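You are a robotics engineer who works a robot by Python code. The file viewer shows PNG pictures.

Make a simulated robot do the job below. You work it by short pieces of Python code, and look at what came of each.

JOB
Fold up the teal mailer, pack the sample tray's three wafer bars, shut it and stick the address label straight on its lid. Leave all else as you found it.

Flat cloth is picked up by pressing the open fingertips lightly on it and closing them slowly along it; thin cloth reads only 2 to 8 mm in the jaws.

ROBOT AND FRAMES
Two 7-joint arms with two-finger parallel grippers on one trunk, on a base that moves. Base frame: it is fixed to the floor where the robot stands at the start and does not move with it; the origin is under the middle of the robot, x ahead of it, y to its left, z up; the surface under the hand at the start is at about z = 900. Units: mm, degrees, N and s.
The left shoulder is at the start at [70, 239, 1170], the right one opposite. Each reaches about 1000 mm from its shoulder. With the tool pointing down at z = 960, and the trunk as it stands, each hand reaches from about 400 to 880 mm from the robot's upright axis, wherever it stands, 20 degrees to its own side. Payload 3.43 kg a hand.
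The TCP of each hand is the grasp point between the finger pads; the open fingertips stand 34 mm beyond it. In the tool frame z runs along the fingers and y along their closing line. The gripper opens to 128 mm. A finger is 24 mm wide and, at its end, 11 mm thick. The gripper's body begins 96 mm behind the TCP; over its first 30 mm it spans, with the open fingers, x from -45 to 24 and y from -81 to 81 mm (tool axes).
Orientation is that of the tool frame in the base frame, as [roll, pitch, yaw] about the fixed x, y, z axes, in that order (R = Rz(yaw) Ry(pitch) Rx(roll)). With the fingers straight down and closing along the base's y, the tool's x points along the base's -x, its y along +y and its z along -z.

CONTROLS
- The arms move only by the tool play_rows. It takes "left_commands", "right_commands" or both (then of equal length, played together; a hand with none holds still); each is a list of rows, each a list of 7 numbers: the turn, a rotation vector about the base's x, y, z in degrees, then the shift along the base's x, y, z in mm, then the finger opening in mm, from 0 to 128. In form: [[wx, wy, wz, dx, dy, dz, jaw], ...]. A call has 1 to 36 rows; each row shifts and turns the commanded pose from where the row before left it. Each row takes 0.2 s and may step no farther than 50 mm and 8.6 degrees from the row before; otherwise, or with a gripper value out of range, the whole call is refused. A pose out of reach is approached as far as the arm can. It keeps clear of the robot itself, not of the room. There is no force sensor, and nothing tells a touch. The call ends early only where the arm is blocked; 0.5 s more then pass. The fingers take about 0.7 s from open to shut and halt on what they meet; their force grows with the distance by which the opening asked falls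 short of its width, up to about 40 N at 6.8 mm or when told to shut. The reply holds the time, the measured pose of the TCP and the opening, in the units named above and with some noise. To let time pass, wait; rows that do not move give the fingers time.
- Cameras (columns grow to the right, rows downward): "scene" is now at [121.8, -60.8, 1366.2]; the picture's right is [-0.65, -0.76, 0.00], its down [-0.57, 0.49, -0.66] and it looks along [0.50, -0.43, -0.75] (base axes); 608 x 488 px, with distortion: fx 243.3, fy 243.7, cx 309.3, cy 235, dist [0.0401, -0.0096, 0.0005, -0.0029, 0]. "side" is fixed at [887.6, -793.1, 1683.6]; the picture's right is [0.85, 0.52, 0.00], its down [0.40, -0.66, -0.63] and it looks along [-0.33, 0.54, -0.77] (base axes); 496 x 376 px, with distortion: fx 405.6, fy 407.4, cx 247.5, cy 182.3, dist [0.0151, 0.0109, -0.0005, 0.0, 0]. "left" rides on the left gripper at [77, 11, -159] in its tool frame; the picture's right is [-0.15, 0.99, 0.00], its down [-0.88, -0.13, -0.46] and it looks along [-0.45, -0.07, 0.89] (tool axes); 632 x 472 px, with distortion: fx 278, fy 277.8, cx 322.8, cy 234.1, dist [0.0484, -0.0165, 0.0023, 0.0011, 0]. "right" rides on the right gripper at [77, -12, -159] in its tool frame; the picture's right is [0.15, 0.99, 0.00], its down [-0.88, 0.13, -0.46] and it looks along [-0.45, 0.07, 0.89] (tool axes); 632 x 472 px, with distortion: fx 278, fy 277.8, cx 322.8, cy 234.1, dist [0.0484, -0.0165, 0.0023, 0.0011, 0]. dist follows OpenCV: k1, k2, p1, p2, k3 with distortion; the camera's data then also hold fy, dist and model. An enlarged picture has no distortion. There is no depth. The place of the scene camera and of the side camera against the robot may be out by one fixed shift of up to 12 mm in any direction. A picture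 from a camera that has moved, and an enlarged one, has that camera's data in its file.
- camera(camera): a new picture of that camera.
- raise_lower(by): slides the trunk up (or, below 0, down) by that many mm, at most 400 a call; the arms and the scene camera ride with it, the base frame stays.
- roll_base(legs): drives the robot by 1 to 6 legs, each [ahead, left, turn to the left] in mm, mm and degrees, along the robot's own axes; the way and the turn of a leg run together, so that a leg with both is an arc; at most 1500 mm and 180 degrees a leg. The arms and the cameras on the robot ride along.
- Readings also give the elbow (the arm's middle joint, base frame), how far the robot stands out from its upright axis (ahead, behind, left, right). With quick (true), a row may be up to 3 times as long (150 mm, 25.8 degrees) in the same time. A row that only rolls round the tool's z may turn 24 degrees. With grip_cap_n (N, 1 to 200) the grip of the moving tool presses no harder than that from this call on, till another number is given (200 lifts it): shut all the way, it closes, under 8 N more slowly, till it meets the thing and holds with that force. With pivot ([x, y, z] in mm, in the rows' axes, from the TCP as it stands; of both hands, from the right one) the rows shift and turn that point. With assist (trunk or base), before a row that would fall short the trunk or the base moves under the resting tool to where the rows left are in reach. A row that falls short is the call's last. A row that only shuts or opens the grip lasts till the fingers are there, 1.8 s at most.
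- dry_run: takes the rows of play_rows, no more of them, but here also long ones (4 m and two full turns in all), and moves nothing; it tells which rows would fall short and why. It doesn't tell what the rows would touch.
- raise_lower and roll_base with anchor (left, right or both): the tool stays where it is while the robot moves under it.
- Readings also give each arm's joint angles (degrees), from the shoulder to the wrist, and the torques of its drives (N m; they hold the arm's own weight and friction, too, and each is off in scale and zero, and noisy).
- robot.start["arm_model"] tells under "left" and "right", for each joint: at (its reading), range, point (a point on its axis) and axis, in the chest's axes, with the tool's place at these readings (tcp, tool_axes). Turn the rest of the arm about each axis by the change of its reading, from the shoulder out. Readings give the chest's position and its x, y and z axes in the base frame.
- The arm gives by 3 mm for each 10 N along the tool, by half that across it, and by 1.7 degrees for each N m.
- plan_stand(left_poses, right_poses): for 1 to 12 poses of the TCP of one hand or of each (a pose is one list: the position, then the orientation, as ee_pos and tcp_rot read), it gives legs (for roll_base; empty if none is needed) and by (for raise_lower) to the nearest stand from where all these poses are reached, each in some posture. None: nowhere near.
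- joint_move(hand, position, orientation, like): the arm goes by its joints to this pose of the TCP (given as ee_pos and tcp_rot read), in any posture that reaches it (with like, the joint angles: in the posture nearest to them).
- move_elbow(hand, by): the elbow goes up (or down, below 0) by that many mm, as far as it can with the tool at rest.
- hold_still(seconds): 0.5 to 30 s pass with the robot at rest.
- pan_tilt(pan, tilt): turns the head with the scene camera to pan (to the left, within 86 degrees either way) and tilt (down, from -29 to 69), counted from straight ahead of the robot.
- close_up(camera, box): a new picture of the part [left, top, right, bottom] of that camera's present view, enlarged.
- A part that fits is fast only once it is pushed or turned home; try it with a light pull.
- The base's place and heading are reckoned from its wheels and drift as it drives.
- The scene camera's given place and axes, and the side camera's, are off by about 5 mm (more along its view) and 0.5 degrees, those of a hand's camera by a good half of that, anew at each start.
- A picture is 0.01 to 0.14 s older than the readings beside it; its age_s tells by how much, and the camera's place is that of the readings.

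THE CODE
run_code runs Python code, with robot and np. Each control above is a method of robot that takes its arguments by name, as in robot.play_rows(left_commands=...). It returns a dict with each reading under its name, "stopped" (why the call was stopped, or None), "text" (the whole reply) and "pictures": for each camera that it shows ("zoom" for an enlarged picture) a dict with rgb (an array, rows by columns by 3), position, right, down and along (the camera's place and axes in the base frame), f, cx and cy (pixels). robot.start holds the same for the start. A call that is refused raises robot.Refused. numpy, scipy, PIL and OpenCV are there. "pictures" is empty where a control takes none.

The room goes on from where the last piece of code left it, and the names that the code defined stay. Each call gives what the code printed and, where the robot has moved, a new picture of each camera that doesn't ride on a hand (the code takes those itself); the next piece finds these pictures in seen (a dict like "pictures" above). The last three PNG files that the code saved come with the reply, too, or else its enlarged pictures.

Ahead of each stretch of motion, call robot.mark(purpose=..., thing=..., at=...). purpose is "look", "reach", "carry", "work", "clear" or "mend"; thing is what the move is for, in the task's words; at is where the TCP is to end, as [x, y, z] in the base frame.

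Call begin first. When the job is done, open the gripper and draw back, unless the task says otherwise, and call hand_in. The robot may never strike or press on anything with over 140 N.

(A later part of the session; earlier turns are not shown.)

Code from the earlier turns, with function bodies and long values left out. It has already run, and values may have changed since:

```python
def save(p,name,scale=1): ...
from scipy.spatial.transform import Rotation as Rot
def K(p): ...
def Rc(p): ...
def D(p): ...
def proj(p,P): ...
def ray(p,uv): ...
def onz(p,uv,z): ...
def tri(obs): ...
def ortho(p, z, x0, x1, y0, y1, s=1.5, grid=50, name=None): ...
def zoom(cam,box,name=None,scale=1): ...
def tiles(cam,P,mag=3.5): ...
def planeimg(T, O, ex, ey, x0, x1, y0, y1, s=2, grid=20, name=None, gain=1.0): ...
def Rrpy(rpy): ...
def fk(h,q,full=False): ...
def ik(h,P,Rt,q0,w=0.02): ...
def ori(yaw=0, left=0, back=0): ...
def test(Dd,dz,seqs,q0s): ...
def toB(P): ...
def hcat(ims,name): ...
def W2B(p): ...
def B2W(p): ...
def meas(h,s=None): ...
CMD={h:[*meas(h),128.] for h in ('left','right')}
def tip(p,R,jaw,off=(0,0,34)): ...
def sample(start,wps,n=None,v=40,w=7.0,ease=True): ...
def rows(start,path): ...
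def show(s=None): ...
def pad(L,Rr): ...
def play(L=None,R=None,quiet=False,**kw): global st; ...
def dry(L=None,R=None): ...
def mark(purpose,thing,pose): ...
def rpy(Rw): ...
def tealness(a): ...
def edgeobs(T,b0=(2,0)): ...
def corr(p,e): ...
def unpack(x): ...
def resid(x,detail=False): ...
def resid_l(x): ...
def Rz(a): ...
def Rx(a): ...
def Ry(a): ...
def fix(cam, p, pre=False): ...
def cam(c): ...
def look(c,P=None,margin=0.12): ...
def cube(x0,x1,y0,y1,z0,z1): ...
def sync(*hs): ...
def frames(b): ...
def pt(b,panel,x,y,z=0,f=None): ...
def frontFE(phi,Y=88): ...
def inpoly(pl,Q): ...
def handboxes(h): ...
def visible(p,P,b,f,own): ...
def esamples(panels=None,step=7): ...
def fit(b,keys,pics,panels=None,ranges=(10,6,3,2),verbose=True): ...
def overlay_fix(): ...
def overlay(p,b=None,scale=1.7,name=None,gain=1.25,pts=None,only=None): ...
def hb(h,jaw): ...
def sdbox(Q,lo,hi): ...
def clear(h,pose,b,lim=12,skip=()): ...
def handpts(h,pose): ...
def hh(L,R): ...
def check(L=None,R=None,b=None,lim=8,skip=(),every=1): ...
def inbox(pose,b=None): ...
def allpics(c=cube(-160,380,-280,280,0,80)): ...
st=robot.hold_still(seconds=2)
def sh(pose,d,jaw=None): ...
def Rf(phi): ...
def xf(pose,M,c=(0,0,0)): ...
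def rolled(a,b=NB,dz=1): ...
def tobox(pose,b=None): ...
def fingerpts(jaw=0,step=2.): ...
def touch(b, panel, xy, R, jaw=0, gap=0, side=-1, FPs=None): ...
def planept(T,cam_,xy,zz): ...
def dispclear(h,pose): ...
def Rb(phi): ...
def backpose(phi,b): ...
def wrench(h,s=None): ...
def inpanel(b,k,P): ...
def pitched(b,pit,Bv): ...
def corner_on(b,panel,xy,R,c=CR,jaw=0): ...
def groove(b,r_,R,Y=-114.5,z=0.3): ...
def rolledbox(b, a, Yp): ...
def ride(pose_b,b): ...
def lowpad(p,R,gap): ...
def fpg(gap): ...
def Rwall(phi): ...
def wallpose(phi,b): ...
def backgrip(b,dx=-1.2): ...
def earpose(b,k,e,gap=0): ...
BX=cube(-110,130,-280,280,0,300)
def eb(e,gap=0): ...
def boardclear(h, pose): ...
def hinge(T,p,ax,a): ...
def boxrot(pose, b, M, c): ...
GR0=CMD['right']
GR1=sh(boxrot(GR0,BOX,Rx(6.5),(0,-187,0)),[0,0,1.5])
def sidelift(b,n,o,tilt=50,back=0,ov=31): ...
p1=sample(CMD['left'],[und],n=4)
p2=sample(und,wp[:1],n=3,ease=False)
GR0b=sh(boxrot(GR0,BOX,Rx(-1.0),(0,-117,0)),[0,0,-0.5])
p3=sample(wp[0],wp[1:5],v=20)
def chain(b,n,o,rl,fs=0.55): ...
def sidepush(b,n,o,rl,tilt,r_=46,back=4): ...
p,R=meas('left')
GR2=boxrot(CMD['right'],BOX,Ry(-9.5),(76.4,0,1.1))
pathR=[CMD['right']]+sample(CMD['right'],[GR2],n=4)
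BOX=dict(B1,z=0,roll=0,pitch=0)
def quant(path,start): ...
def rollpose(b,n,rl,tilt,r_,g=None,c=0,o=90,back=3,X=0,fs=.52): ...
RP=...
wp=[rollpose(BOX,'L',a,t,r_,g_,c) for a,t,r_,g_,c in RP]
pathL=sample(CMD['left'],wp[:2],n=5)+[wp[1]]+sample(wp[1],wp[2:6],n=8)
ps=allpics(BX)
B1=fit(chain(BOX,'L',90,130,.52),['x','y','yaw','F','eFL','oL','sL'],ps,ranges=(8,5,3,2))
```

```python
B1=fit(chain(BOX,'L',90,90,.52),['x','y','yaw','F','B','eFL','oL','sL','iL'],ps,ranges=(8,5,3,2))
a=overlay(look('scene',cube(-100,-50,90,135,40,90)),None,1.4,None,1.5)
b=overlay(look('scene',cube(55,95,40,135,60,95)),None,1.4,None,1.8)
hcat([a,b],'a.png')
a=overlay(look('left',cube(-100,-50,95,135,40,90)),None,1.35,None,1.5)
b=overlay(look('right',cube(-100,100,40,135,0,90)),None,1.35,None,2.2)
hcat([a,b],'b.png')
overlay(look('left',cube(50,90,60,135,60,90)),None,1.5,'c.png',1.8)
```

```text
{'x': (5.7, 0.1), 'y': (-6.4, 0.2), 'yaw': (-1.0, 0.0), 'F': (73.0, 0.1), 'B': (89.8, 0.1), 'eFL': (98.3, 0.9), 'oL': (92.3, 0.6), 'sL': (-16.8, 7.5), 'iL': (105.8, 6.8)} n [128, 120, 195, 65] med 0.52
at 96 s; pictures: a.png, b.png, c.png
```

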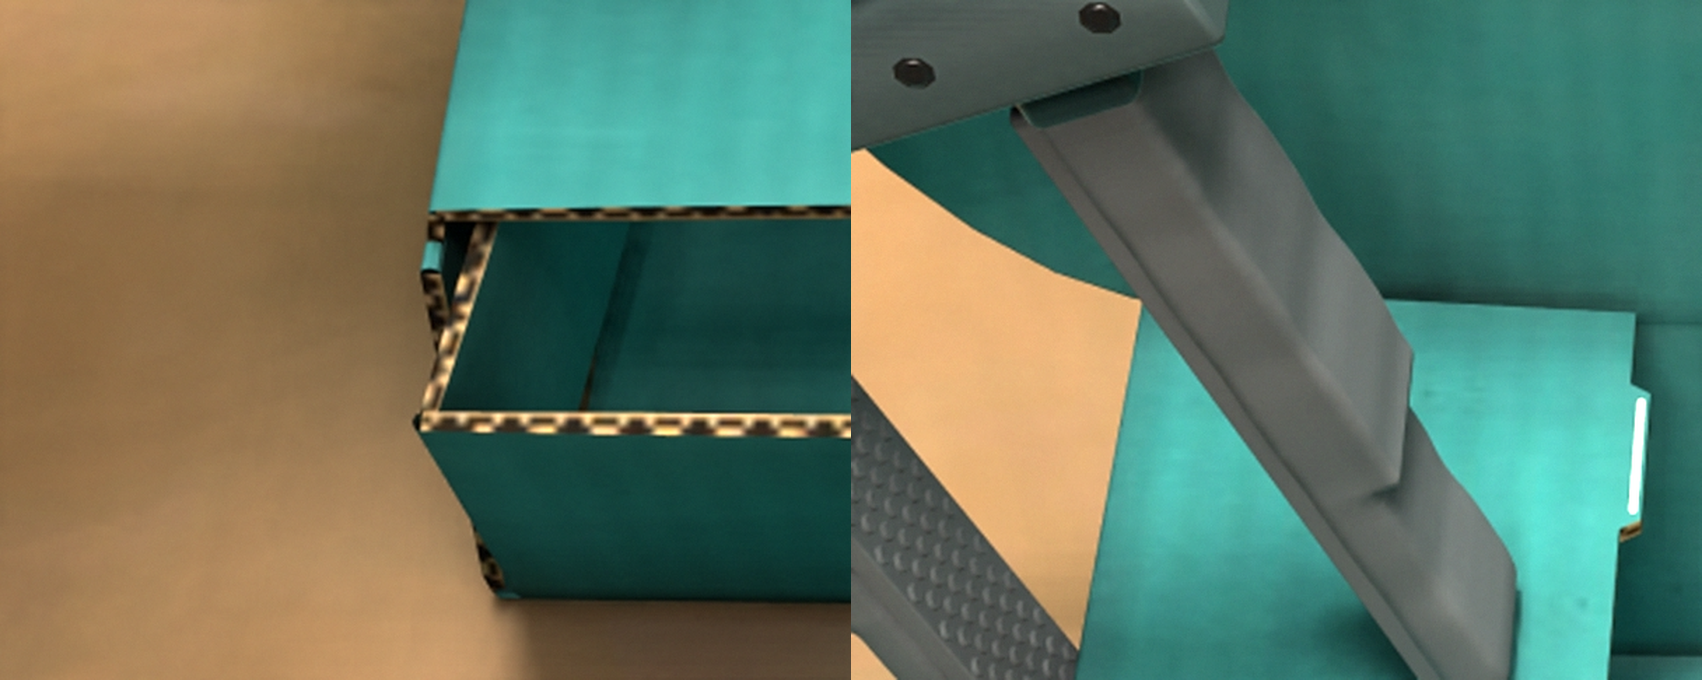

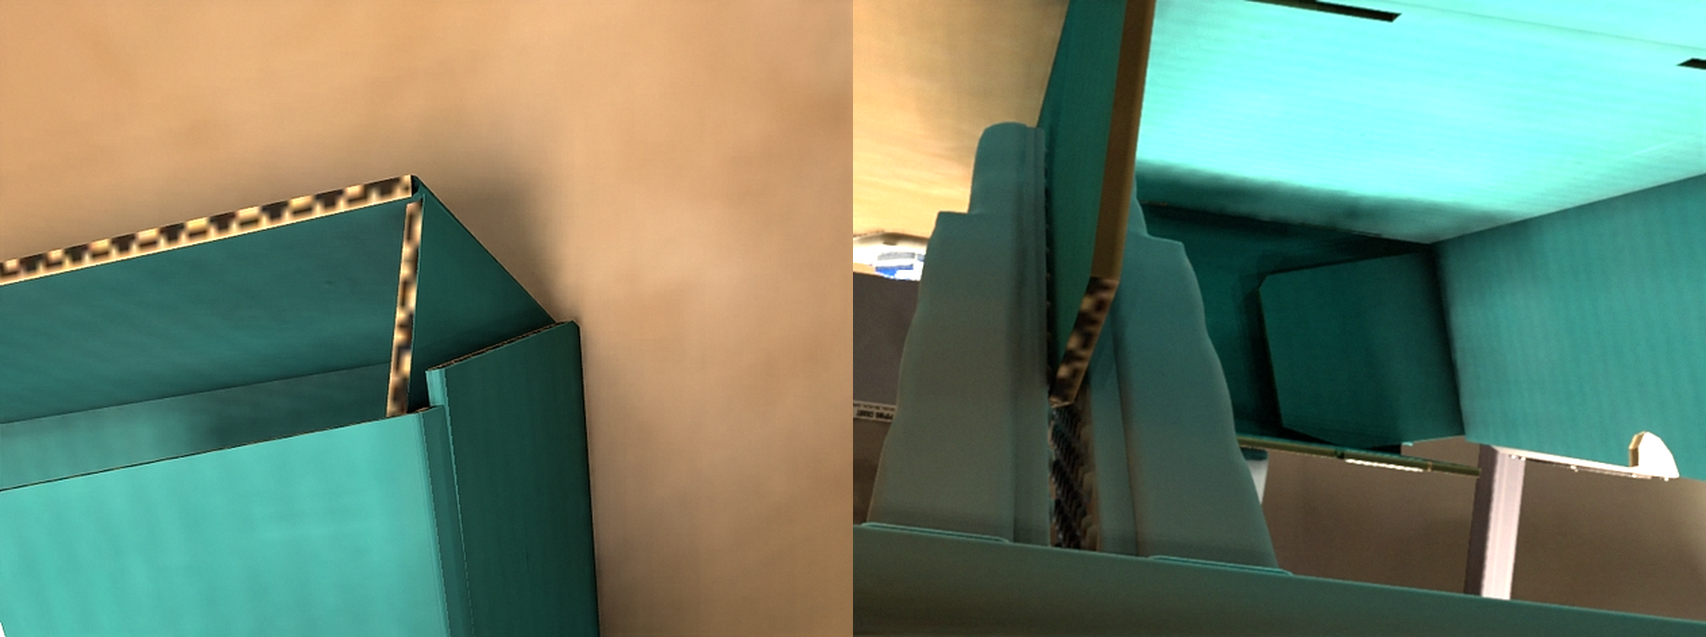

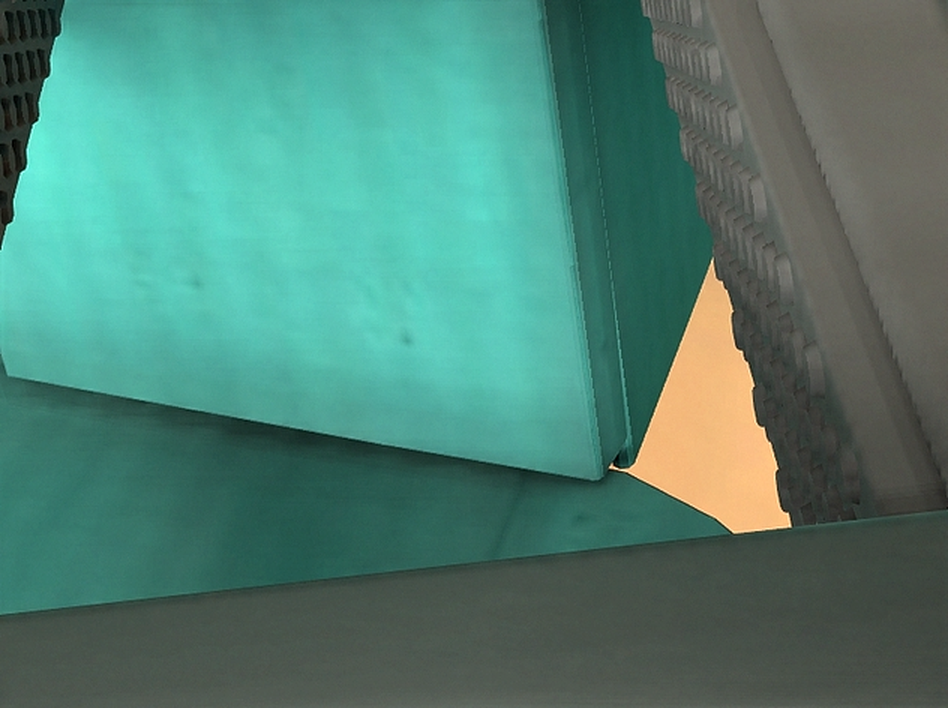

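```python
BOX=dict(BOX,x=B1['x'],y=B1['y'],yaw=B1['yaw'],F=72,B=90,eFL=96,eBL=90)
def chain2(b,n,o,rl,i0=84): s=max(5,rl-i0-(rl-90)*0.06);return dict(b,**{'o'+n:o,'s'+n:s,'i'+n:rl-s})
def diag(b,rl,tau,r_,psi=48,c=0,Xi=None,g=None,off=2):
    u=np.array([-np.sin(np.radians(psi)),np.cos(np.radians(psi)),0]);R=ori(psi,tau*u[1],-tau*u[0])
    bb=chain2(dict(b,x=0,y=0,yaw=0),'L',90,rl);P=pt(bb,'iL',0,202.3+r_,-1.4);Pc=P+R@[12,0,0]   # centre of the pad's tip edge
    C=np.array([-78.2,121.1,0]);v=np.array([-u[1],u[0],0])
    if Xi is None: Pc[0]+=((C+off*v-Pc)@v)/v[0]
    else: Pc[0]=Xi
    if g is None: g=((C-Pc)@u+c)/np.cos(np.radians(tau))
    return inbox(tip(Pc,R,g,(0,-g/2,34)),b)
m=[*meas('left'),58.]
w0=diag(BOX,84,21,46,psi=0,Xi=0,g=62)
w1=diag(BOX,84,20,44,psi=15,Xi=-18,g=92);w2=diag(BOX,84,19,42,psi=48,Xi=-36,g=98);w3=diag(BOX,86,19,42)
for q,F in ((w0,72),(w1,72),(w2,70),(w3,87)): print(tobox([q[0]+q[1]@[0,-q[2]/2,34],q[1],0])[0].round(1),tobox([q[0]+q[1]@[0,q[2]/2,34],q[1],0])[0].round(1),round(q[2],1),clear('left',q,chain2(dict(BOX,F=F),'L',90,85),9))
pathL=[sh(m,[0,0,-14],52),sh(m,[0,0,-2],58)]+sample(sh(m,[0,0,-2],58),[w0,w1,w2],v=16,w=7)
pathL[0][1]=Rot.from_matrix([CMD['left'][1],m[1]]).mean().as_matrix()
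check(pathL[3:],None,chain2(dict(BOX,F=70),'L',90,85),lim=4,skip=('iL',))
for a in [(100,12,42),(115,5,42),(130,0,43),(145,0,44),(160,0,46),(170,0,48),(180,0,48)]:
    q=diag(BOX,*a);print(a,tobox([q[0]+q[1]@[0,-q[2]/2,34],q[1],0])[0].round(1),round(q[2],1),clear('left',q,chain2(dict(BOX,F=87,eFL=90),'L',90,a[0]),5))
```

```text
[-0.  73.7 88.5] [ -0.  131.6  66.3] 62.0 {'iL': (0.7, 'f-')}
[-18.   72.6  88.3] [-40.4 156.1  56.8] 92.0 {'iL': (-0.2, 'f-')}
[-36.   68.8  88.1] [-104.9  130.8   56.2] 98.0 {'iL': (-0.9, 'f-')}
[-22.9  68.6  86.6] [-79.5 119.6  60.4] 80.6 {'F': (0.9, 'f+'), 'eFL': (0.8, 'f+'), 'oL': (-0.1, 'f+'), 'sL': (8.1, 'f+'), 'iL': (-2.1, 'f-')}
(100, 12, 42) [-22.2  67.9  76.2] 78.9 {'F': (0.9, 'f+'), 'eFL': (0.9, 'f+'), 'oL': (0.0, 'f+'), 'iL': (0.0, 'f-')}
(115, 5, 42) [-24.1  69.7  65.1] 74.9 {'F': (1.0, 'f+'), 'eFL': (0.9, 'f+'), 'oL': (-0.2, 'f+'), 'sL': (4.5, 'f+'), 'iL': (0.3, 'f-')}
(130, 0, 43) [-28.3  73.5  54.2] 69.0 {'F': (0.2, 'f+'), 'eFL': (0.3, 'f+'), 'oL': (-0.2, 'f+'), 'sL': (2.9, 'f+'), 'iL': (0.3, 'f-')}
(145, 0, 44) [-35.7  80.1  44.5] 59.0 {'F': (0.2, 'f+'), 'eFL': (0.3, 'f+'), 'oL': (-0.2, 'f+'), 'sL': (2.9, 'f+'), 'iL': (0.4, 'f-')}
(160, 0, 46) [-45.4  88.9  35.8] 45.9 {'F': (0.2, 'f+'), 'eFL': (0.3, 'f+'), 'oL': (-0.2, 'f+'), 'sL': (2.9, 'f+'), 'iL': (0.2, 'f-')}
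(170, 0, 48) [-53.3  96.   30.7] 35.2 {'F': (0.2, 'f+'), 'eFL': (0.3, 'f+'), 'oL': (-0.2, 'F+'), 'sL': (2.9, 'F+'), 'iL': (-0.2, 'f-')}
(180, 0, 48) [-62.5 104.3  28.8] 22.9 {'F': (0.2, 'F+'), 'eFL': (0.3, 'f+'), 'oL': (-0.2, 'f+'), 'sL': (-1.0, 'F-'), 'iL': (-1.1, 'F-')}
at 96 s; pictures: none, as the robot has not moved
```

```python
w3=diag(BOX,84,19,42,c=-0.5)
pathL+=sample(w2,[w3],n=3)
mark('mend','left side wall of the teal mailer',w3)
play(L=quant(pathL,49))
ps=allpics(BX)
B1=fit(chain2(dict(BOX,F=85,eFL=91),'L',90,85),['x','y','yaw','F','B','oL','sL','iL'],ps,ranges=(8,5,3,2))
hcat([overlay(look('scene',cube(-100,100,0,160,0,110)),B1,1.4),overlay(ps[0],B1,1.35)],'a.png')
overlay(look('right',cube(-100,100,40,135,0,90)),None,1.35,'b.png',2.2)
```

```text
EXTRA ["left joints allow a turn about the tool's z of: [130.0, -230.0]"]
t 99.7
left tip [-45.   86.8  73.8] meas-cmd [-1.1 -2.  -1.2] rot [ 0.5 -0.1  0.1] gap 80.7 q [  76   38  -79  129 -112   85  -45] tq [23.2  0.5  7.9  0.5 -0.7 -1.2  0.1]
right tip [ 78.6 -94.4  34.5] meas-cmd [-0.2  1.2 -0.5] rot [0.2 0.5 0.1] gap 2.9 q [ 54  42 -62  86 118 -56 -68] tq [19.3  6.   7.7  3.4  0.3 -0.  -0. ]
{'x': (7.8, 0.3), 'y': (-5.5, 0.2), 'yaw': (-1.6, 0.1), 'F': (87.0, 0.2), 'B': (90.1, 0.1), 'oL': (87.8, 0.6), 'sL': (-57.3, 9.6), 'iL': (145.8, 8.4)} n [58, 119, 193, 35] med 0.41
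at 100 s; pictures: scene, side, a.png, b.png
```

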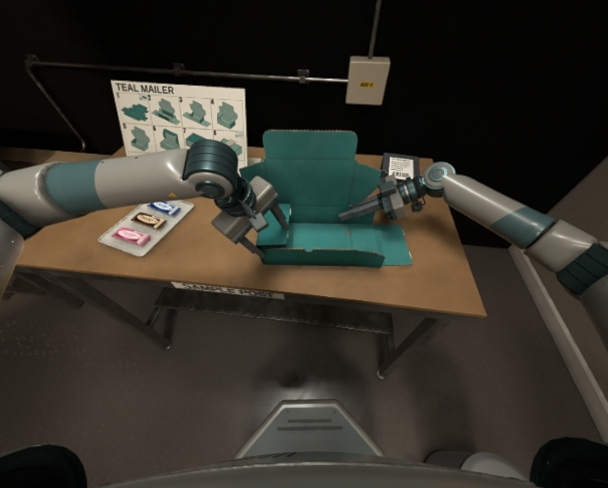

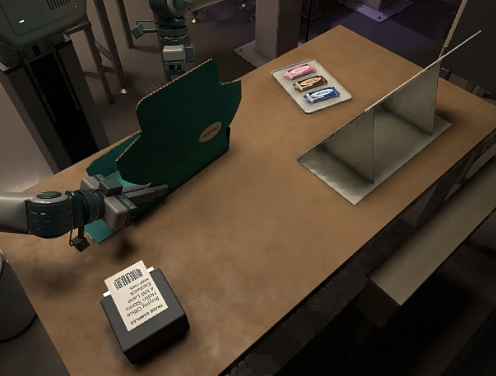

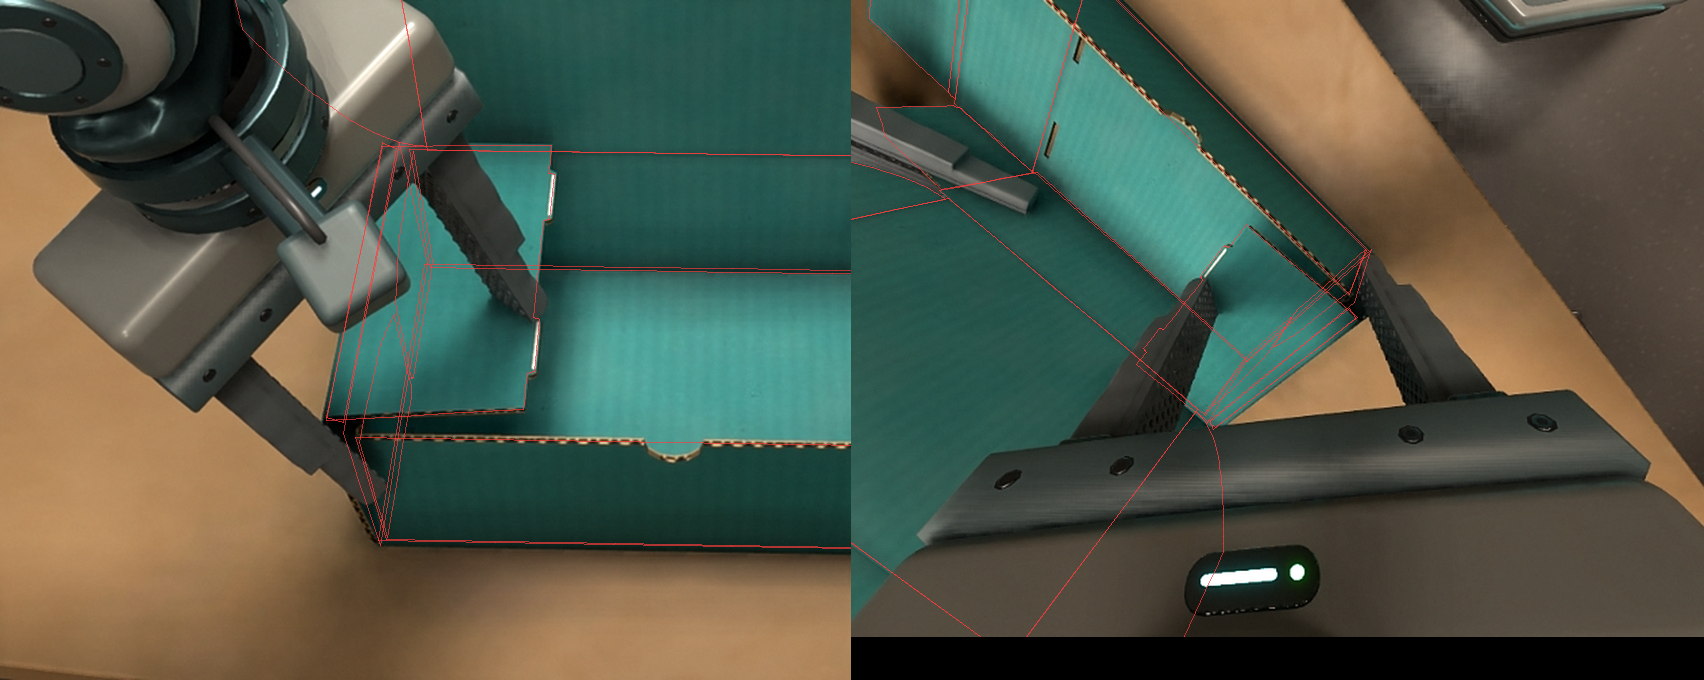

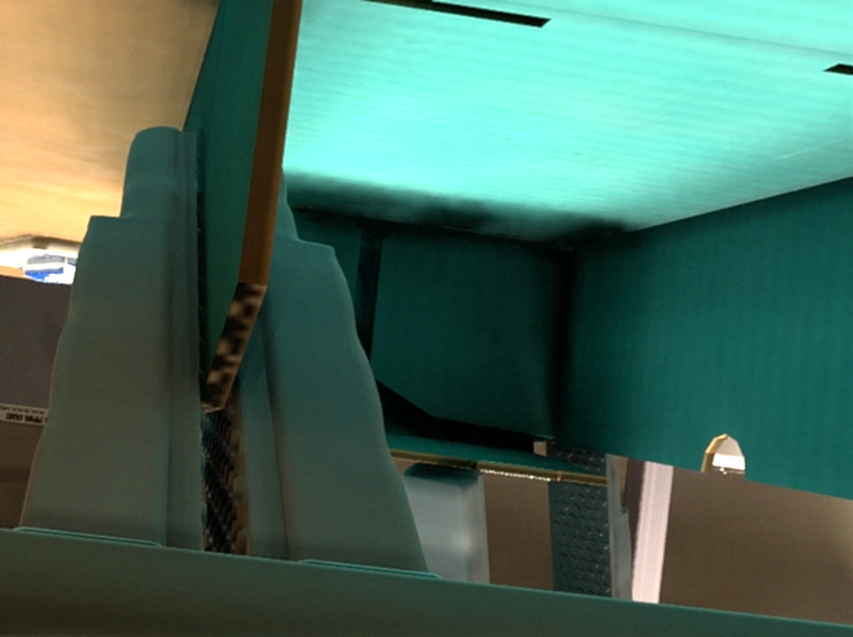

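```python
cz=cube(-100,-40,85,140,30,95)
pz=[look('scene',cz),look('left',cz)]
B1=fit(dict(B1,sL=8,iL=82,oL=84),['x','y','yaw','F','oL','iL'],ps+pz,ranges=(4,3,2))
p,R=meas('left');g_=st['left_finger_gap']
pp=[p+R@[x,y*g_/2,34] for x in (-12,12) for y in (-1,1)]
print([tobox([q,R,0],B1)[0].round(1) for q in pp])
hcat([overlay(pz[0],B1,1.4,None,1.5,pts=pp),overlay(pz[1],B1,1.35,None,1.8,pts=pp)],'a.png')
```

```text
{'x': (7.5, 0.2), 'y': (-5.5, 0.2), 'yaw': (-1.5, 0.1), 'F': (87.4, 0.2), 'oL': (83.3, 0.3), 'iL': (88.1, 0.6)} n [56, 120, 193, 35, 24, 24] med 0.44
[array([-18.3,  74.6,  86.8]), array([-75.6, 125.2,  60.9]), array([-34.2,  56.6,  86.6]), array([-91.5, 107.2,  60.8])]
at 100 s; pictures: a.png
```

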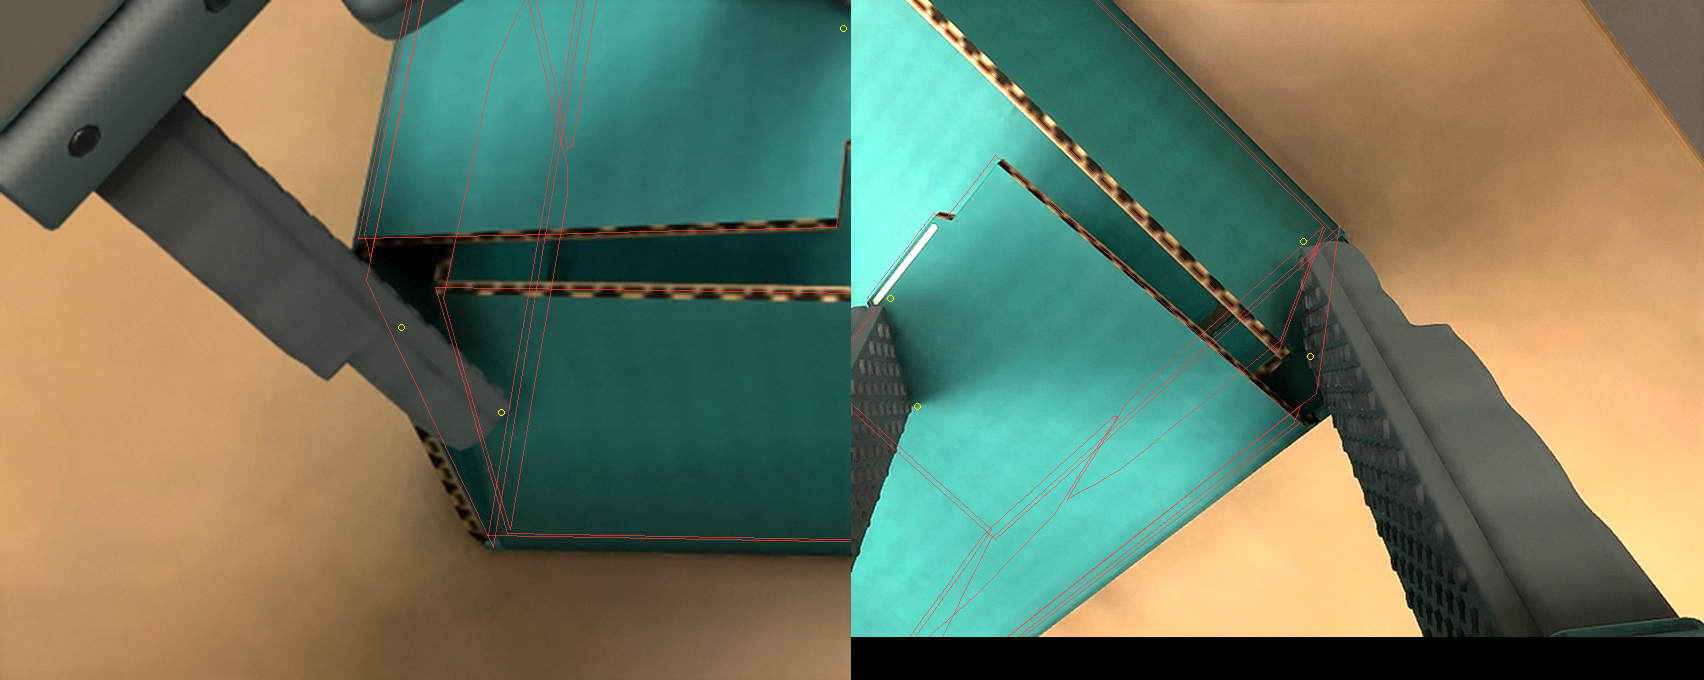

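```python
BOX=dict(BOX,x=B1['x'],y=B1['y'],yaw=B1['yaw'],F=87)
sync('left');c=CMD['left'];c[2]=80.;u=c[1][:,1];v=c[1][:,0]
print(u,v)
a1=sh(c,[0,0,-1],93);a2=sh(c,-5.5*v+[0,0,-1],93)
a3=diag(BOX,92,16,46,c=-0.8,off=1);a4=diag(BOX,103,11,47,c=-0.8,off=1);a5=diag(BOX,116,5,47,c=-0.8,off=1)
for q in (c,a1,a2,a3,a4,a5): print(tobox([q[0]+q[1]@[0,-q[2]/2,34],q[1],0])[0].round(1),tobox([q[0]+q[1]@[0,q[2]/2,34],q[1],0])[0].round(1),round(q[2],1))
pathL=[a1,a1,a2]+sample(a2,[a3],n=2,ease=False)+sample(a3,[a4,a5],n=4)
mark('work','left side wall of the teal mailer',a5)
play(L=quant(pathL,80))
ps=allpics(BX);pz=[look('scene',cz),look('left',cz)]
B1=fit(dict(BOX,oL=89,sL=28,iL=88),['x','y','yaw','F','oL','iL'],ps+pz,ranges=(6,4,3,2))
hcat([overlay(look('scene',cube(-100,100,0,160,0,110)),B1,1.4),overlay(pz[1],B1,1.35,None,1.8)],'a.png')
```

```text
[-0.69  0.65 -0.32] [-0.68 -0.73 -0.01]
[-26.5  65.8  86.6] [-83.3 116.   61. ] 80.0
[-21.9  61.7  87.7] [-87.9 120.   57.9] 93.0
[-18.3  65.9  87.7] [-84.3 124.2  57.9] 93.0
[-16.5  64.2  82. ] [-78.3 119.8  58.2] 86.5
[-15.4  63.2  72.8] [-78.3 119.8  56.3] 86.2
[-17.8  65.4  62.2] [-78.3 119.8  55.1] 81.6
EXTRA ["left joints allow a turn about the tool's z of: [120.0, -230.0]"]
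t 102.2
left tip [-36.3  88.1  60. ] meas-cmd [ 1.7 -0.1  1.4] rot [-0.3 -0.1  0.1] gap 83.6 q [  79   32  -82  117 -101   92  -50] tq [24.2  1.4  7.2  0.8 -0.2 -0.3  0.1]
right tip [ 79.1 -94.9  34.4] meas-cmd [ 0.1  0.7 -0.5] rot [-0.   0.4 -0.1] gap 2.8 q [ 54  43 -62  87 117 -56 -68] tq [18.6  6.6  7.2  3.3  0.1 -0.4 -0.1]
{'x': (9.1, 0.1), 'y': (-5.0, 0.2), 'yaw': (-2.4, 0.1), 'F': (87.3, 0.1), 'oL': (80.7, 0.7), 'iL': (88.4, 0.5)} n [35, 120, 159, 57, 17, 25] med 0.47
at 102 s; pictures: scene, side, a.png
```

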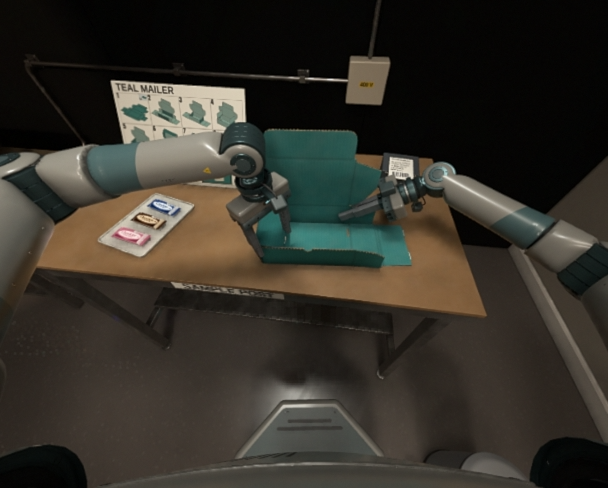

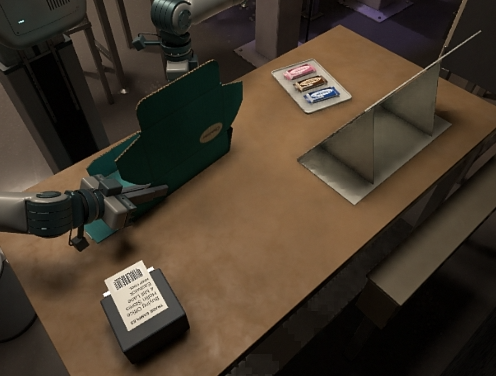

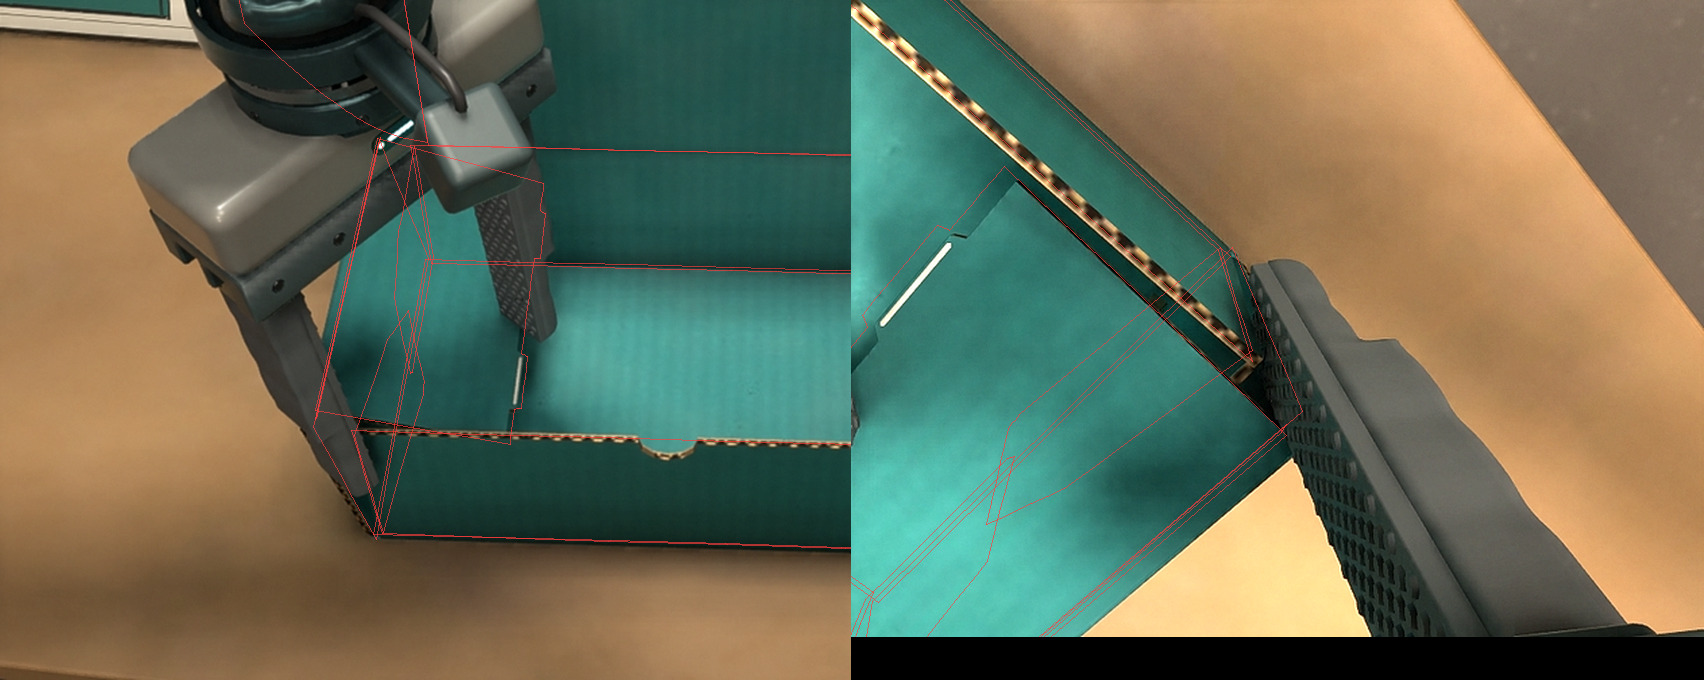

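```python
a=look('left',cube(-85,20,100,135,60,90));b=look('scene',cube(-85,0,110,140,50,90));c_=look('right',cube(-80,30,50,125,30,85));d=cam('left')
hcat([overlay(a,None,1.35,None,1.8),overlay(b,None,1.4,None,1.8)],'a.png')
hcat([overlay(c_,B1,1.35,None,2.5),overlay(d,B1,1.35,None,1.5)],'b.png')
for s0 in (0,20,40,60):
    bb=fit(dict(B1,sL=s0,iL=116-s0,oL=81),['oL','iL'],ps+pz+[a,c_],ranges=(5,3,2),panels=['iL','oL'])
p,R=meas('left');g_=st['left_finger_gap']
print([tobox([p+R@[x,y*g_/2,34],R,0],B1)[0].round(1) for x in (-12,12) for y in (-1,1)])
```

```text
{'oL': (80.8, 0.6), 'iL': (115.7, 0.4)} n [11, 6, 11, 10, 11, 11, 11, 11] med 0.23
{'oL': (79.4, 0.4), 'iL': (96.8, 0.3)} n [11, 6, 11, 10, 11, 11, 11, 11] med 0.22
{'oL': (79.0, 0.6), 'iL': (76.6, 0.4)} n [10, 6, 10, 9, 11, 10, 10, 12] med 0.19
{'oL': (80.0, 0.7), 'iL': (54.8, 0.5)} n [12, 6, 10, 10, 10, 11, 11, 12] med 0.26
[array([-9.9, 72.8, 63.9]), array([-72.8, 127.5,  56.2]), array([-25.7,  54.7,  63.9]), array([-88.5, 109.4,  56.2])]
at 102 s; pictures: a.png, b.png
```

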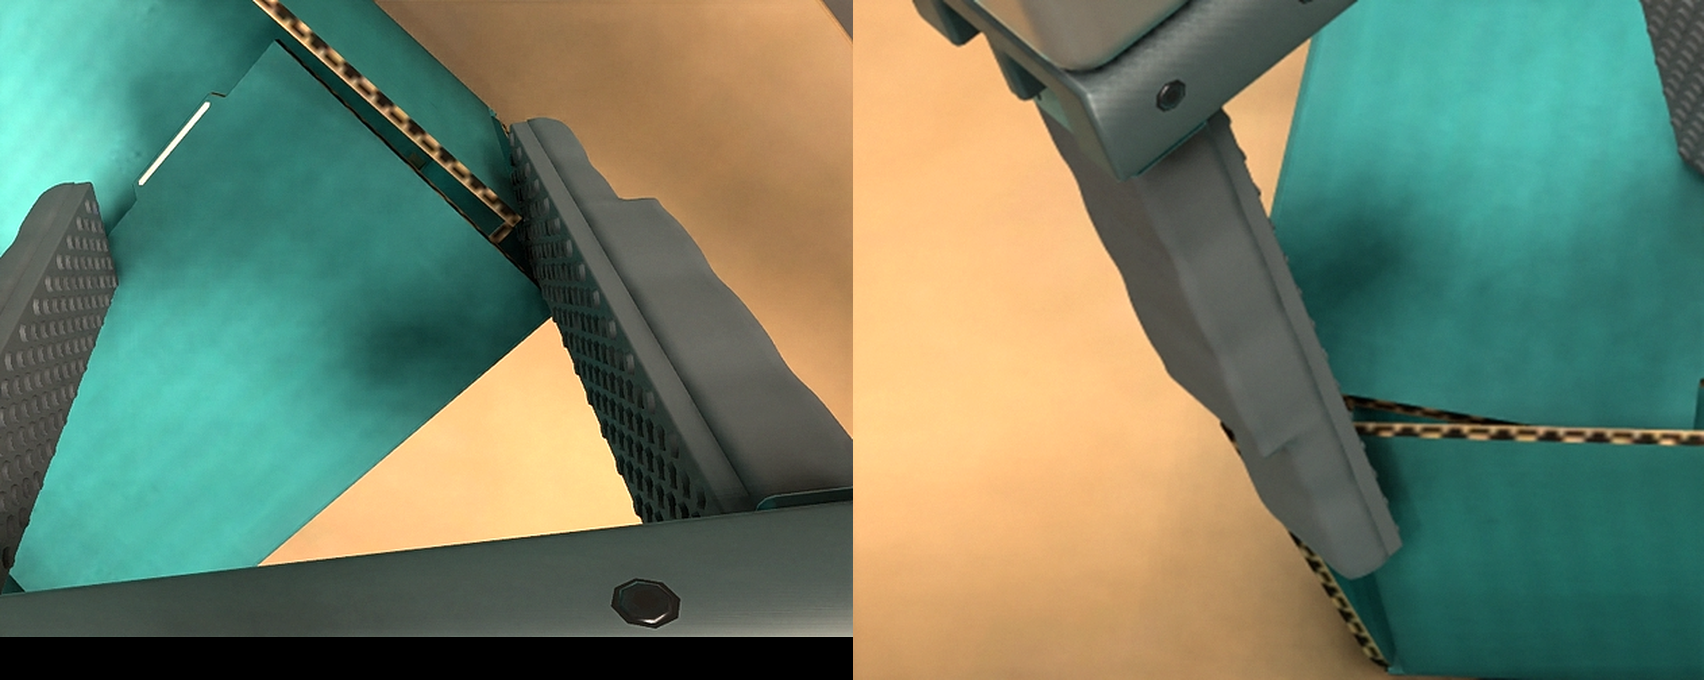

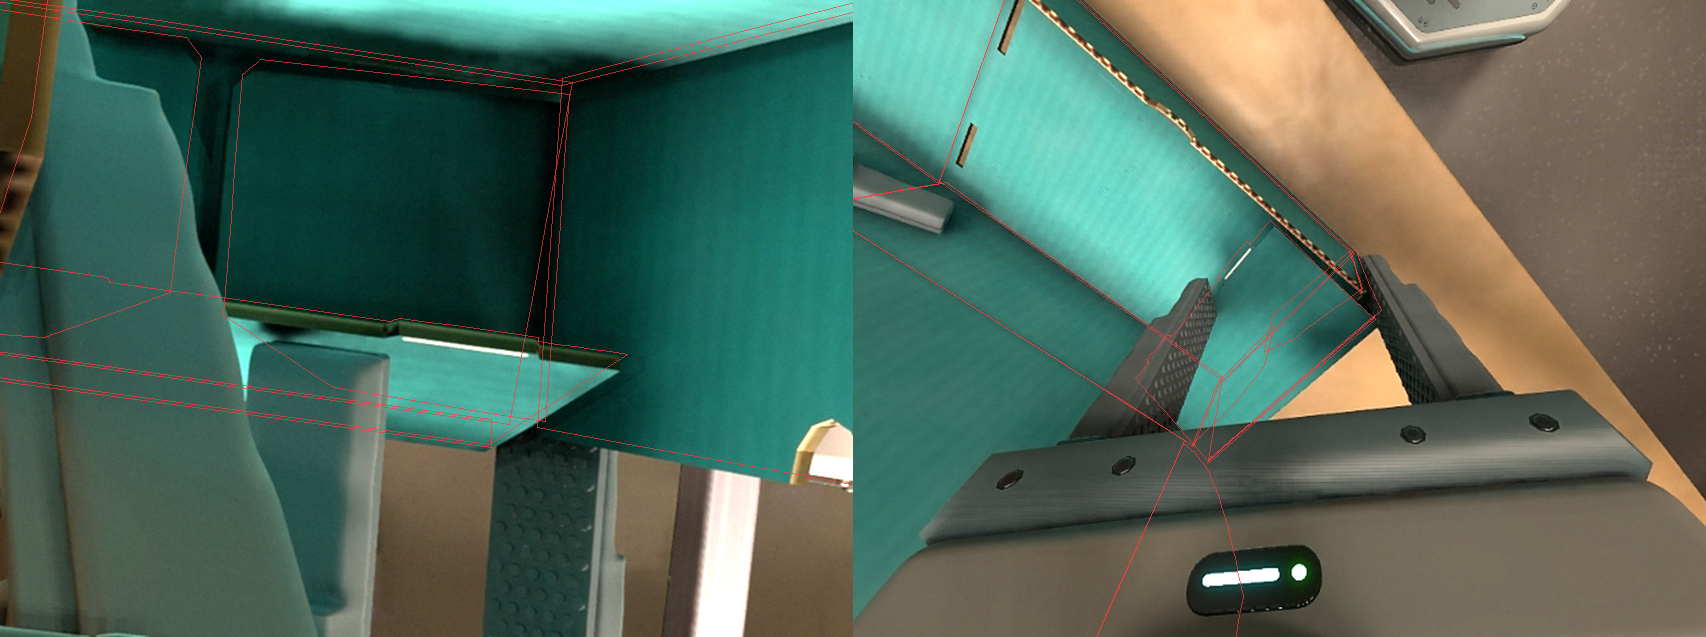

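```python
BOX=dict(B1,oL=79.5,sL=22,iL=95,eFL=89,eBL=89)
sync('left');c=CMD['left'];c[2]=83.
PV=tobox([c[0]+c[1]@[-12,-83.6/2,34],c[1],0])[0];print(PV)
def piv(psi,tau,g,dz=0):
    u=np.array([-np.sin(np.radians(psi)),np.cos(np.radians(psi)),0]);R=ori(psi,tau*u[1],-tau*u[0]+3*(1-psi/48))
    return inbox(tip(PV+[0,0,dz],R,g,(-12,-g/2,34)))
wp=[piv(48,6,102,-1.5),piv(33,8,102,-1.5),piv(18,10,84,-1.5),piv(0,12,64,-1.5)]
pathL=[piv(48,5.5,92,-1),wp[0],wp[0]]+sample(wp[0],wp[1:],n=9)
pathL=quant(pathL,83)
check(pathL,None,dict(BOX,F=83),lim=5)
print(Rot.from_matrix(pathL[0][1]@c[1].T).as_rotvec(degrees=True),pathL[0][0]-c[0])
mark('mend','left side wall of the teal mailer',wp[-1])
play(L=pathL)
ps=allpics(BX);pz=[look('scene',cz),look('left',cz),look('right',cube(-80,30,50,125,30,85))]
B1=fit(dict(BOX,F=83),['x','y','yaw','F','oL','iL'],ps+pz,ranges=(6,4,3,2))
hcat([overlay(look('scene',cube(-100,100,0,160,0,110)),B1,1.4),overlay(pz[1],B1,1.35,None,1.8)],'a.png')
hcat([overlay(pz[0],None,1.4,None,1.6),overlay(ps[0],B1,1.35)],'b.png')
```

```text
[-9.95 72.83 63.89]
0 L {'oL': (1.2, 'f+'), 'sL': (4.8, 'f+'), 'iL': (-1.7, 'f-')} R {} hh 153.5
1 L {'iL': (-2.2, 'f-')} R {} hh 153.4
2 L {'iL': (-2.2, 'f-')} R {} hh 153.4
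3 L {'iL': (-2.3, 'f-')} R {} hh 155.5
4 L {'iL': (-2.3, 'f-')} R {} hh 158.4
5 L {'iL': (-1.9, 'f-')} R {} hh 159.2
6 L {'iL': (-1.2, 'f-')} R {} hh 160.9
7 L {'iL': (-1.5, 'f-')} R {} hh 160.9
8 L {'iL': (-2.0, 'f-')} R {} hh 161.4
9 L {'iL': (-2.3, 'f-')} R {} hh 161.7
10 L {'iL': (-2.5, 'f-')} R {} hh 162.1
11 L {'iL': (-1.5, 'f-')} R {} hh 160.9
[-0.07 -0.21 -0.97] [-2.72  3.65 -1.58]
EXTRA ["left joints allow a turn about the tool's z of: [60.0, -280.0]"]
t 105.2
left tip [-8.5 99.9 53.3] meas-cmd [-0.2 -0.  -1.8] rot [-0.1 -0.  -0.3] gap 66.9 q [  78   37  -82  113  -98   82 -109] tq [23.1  1.7  7.2  1.1 -0.  -0.3  0.1]
right tip [ 79.2 -93.6  35.9] meas-cmd [0.2 2.  0.9] rot [ 0.2  0.5 -0.1] gap 3.0 q [ 54  43 -62  87 117 -56 -68] tq [18.4  7.8  7.3  1.7 -0.3 -0.2 -0.2]
{'x': (8.9, 0.1), 'y': (-3.3, 0.2), 'yaw': (-2.3, 0.0), 'F': (83.7, 0.2), 'oL': (79.6, 0.3), 'iL': (97.7, 0.3)} n [48, 120, 193, 56, 34, 12, 14] med 0.53
at 105 s; pictures: scene, side, a.png, b.png
```

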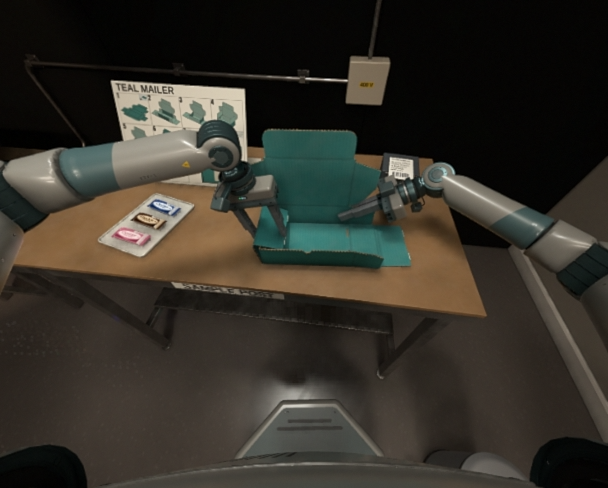

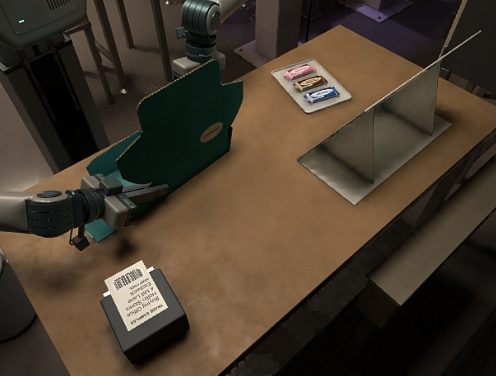

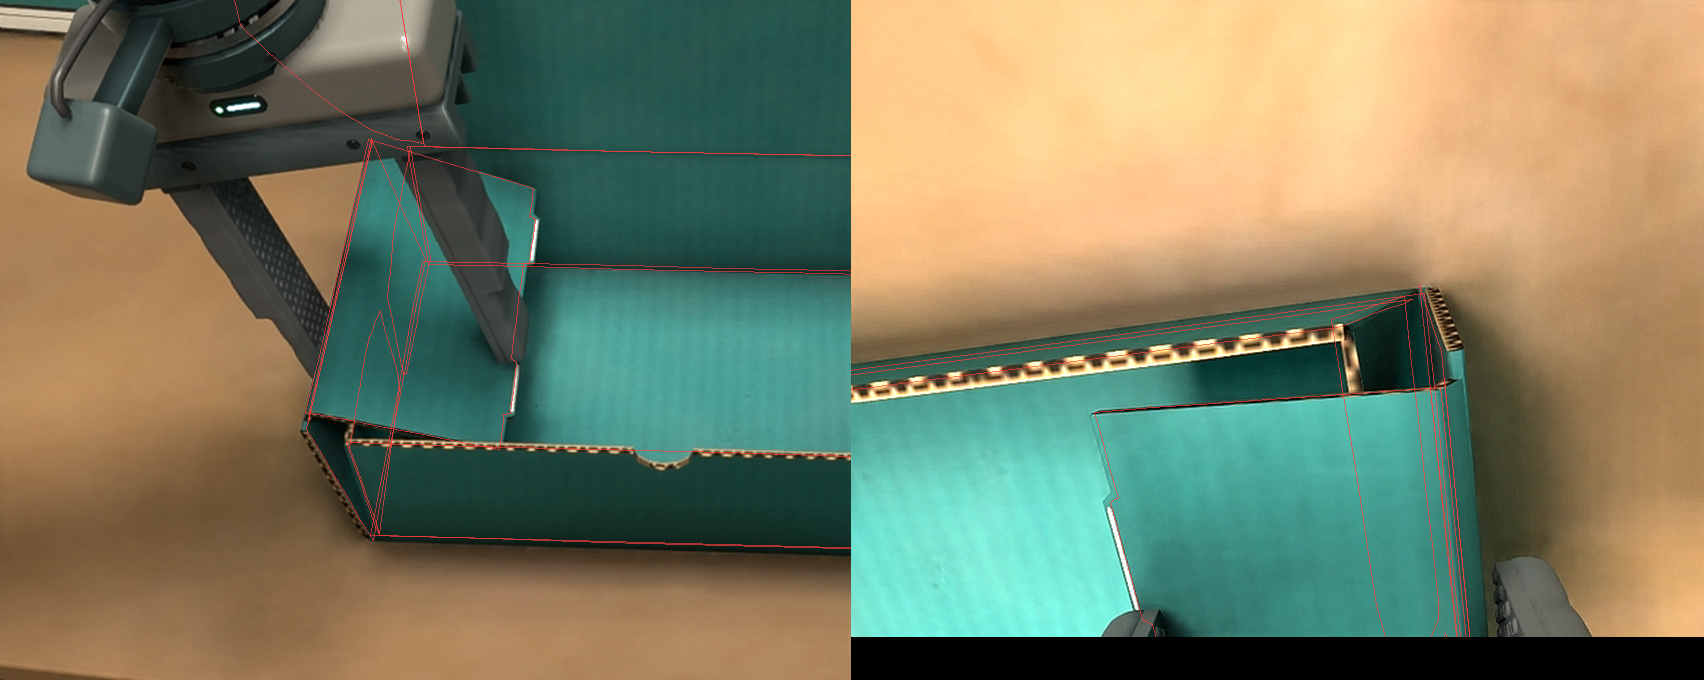

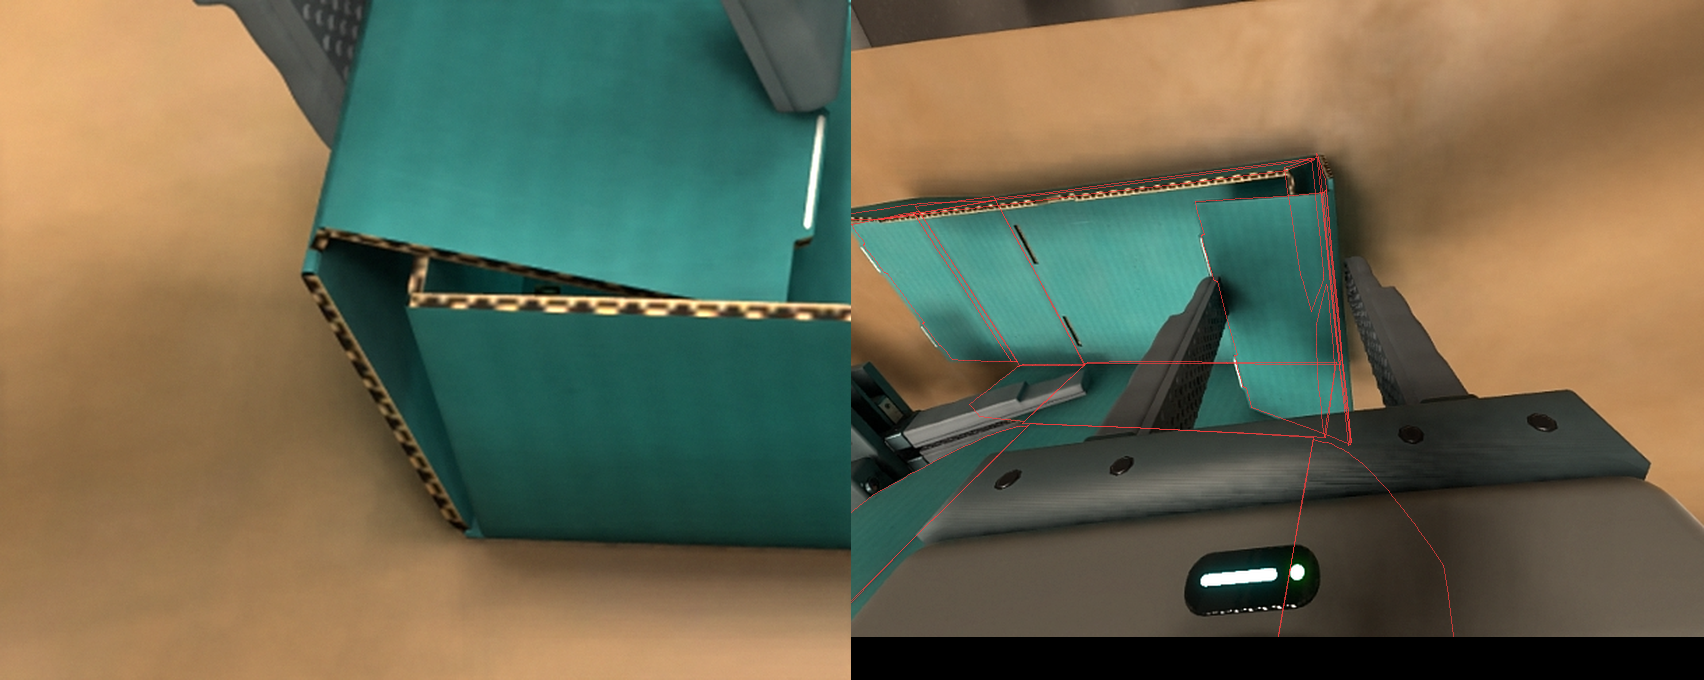

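```python
import inspect
print(B1)
for h in ('left','right'):
    print(h, CMD[h][0].round(1), rpy(CMD[h][1]), CMD[h][2]); 
    m=meas(h); print('  meas',m[0].round(1), rpy(m[1]), m[2])
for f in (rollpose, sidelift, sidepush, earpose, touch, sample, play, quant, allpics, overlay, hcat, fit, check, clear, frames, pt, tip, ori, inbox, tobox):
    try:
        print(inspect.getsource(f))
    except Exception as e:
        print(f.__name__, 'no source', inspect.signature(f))
```

```text
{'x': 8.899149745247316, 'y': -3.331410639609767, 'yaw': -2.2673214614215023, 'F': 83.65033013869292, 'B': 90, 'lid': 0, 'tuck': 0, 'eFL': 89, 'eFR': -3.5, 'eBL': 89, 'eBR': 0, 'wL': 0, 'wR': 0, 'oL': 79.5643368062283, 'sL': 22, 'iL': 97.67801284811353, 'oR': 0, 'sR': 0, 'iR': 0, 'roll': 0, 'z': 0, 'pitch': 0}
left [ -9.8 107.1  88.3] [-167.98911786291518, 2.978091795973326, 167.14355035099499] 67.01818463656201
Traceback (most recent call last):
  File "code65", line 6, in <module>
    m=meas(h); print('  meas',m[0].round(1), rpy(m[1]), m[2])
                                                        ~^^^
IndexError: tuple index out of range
at 105 s; pictures: none, as the robot has not moved
```

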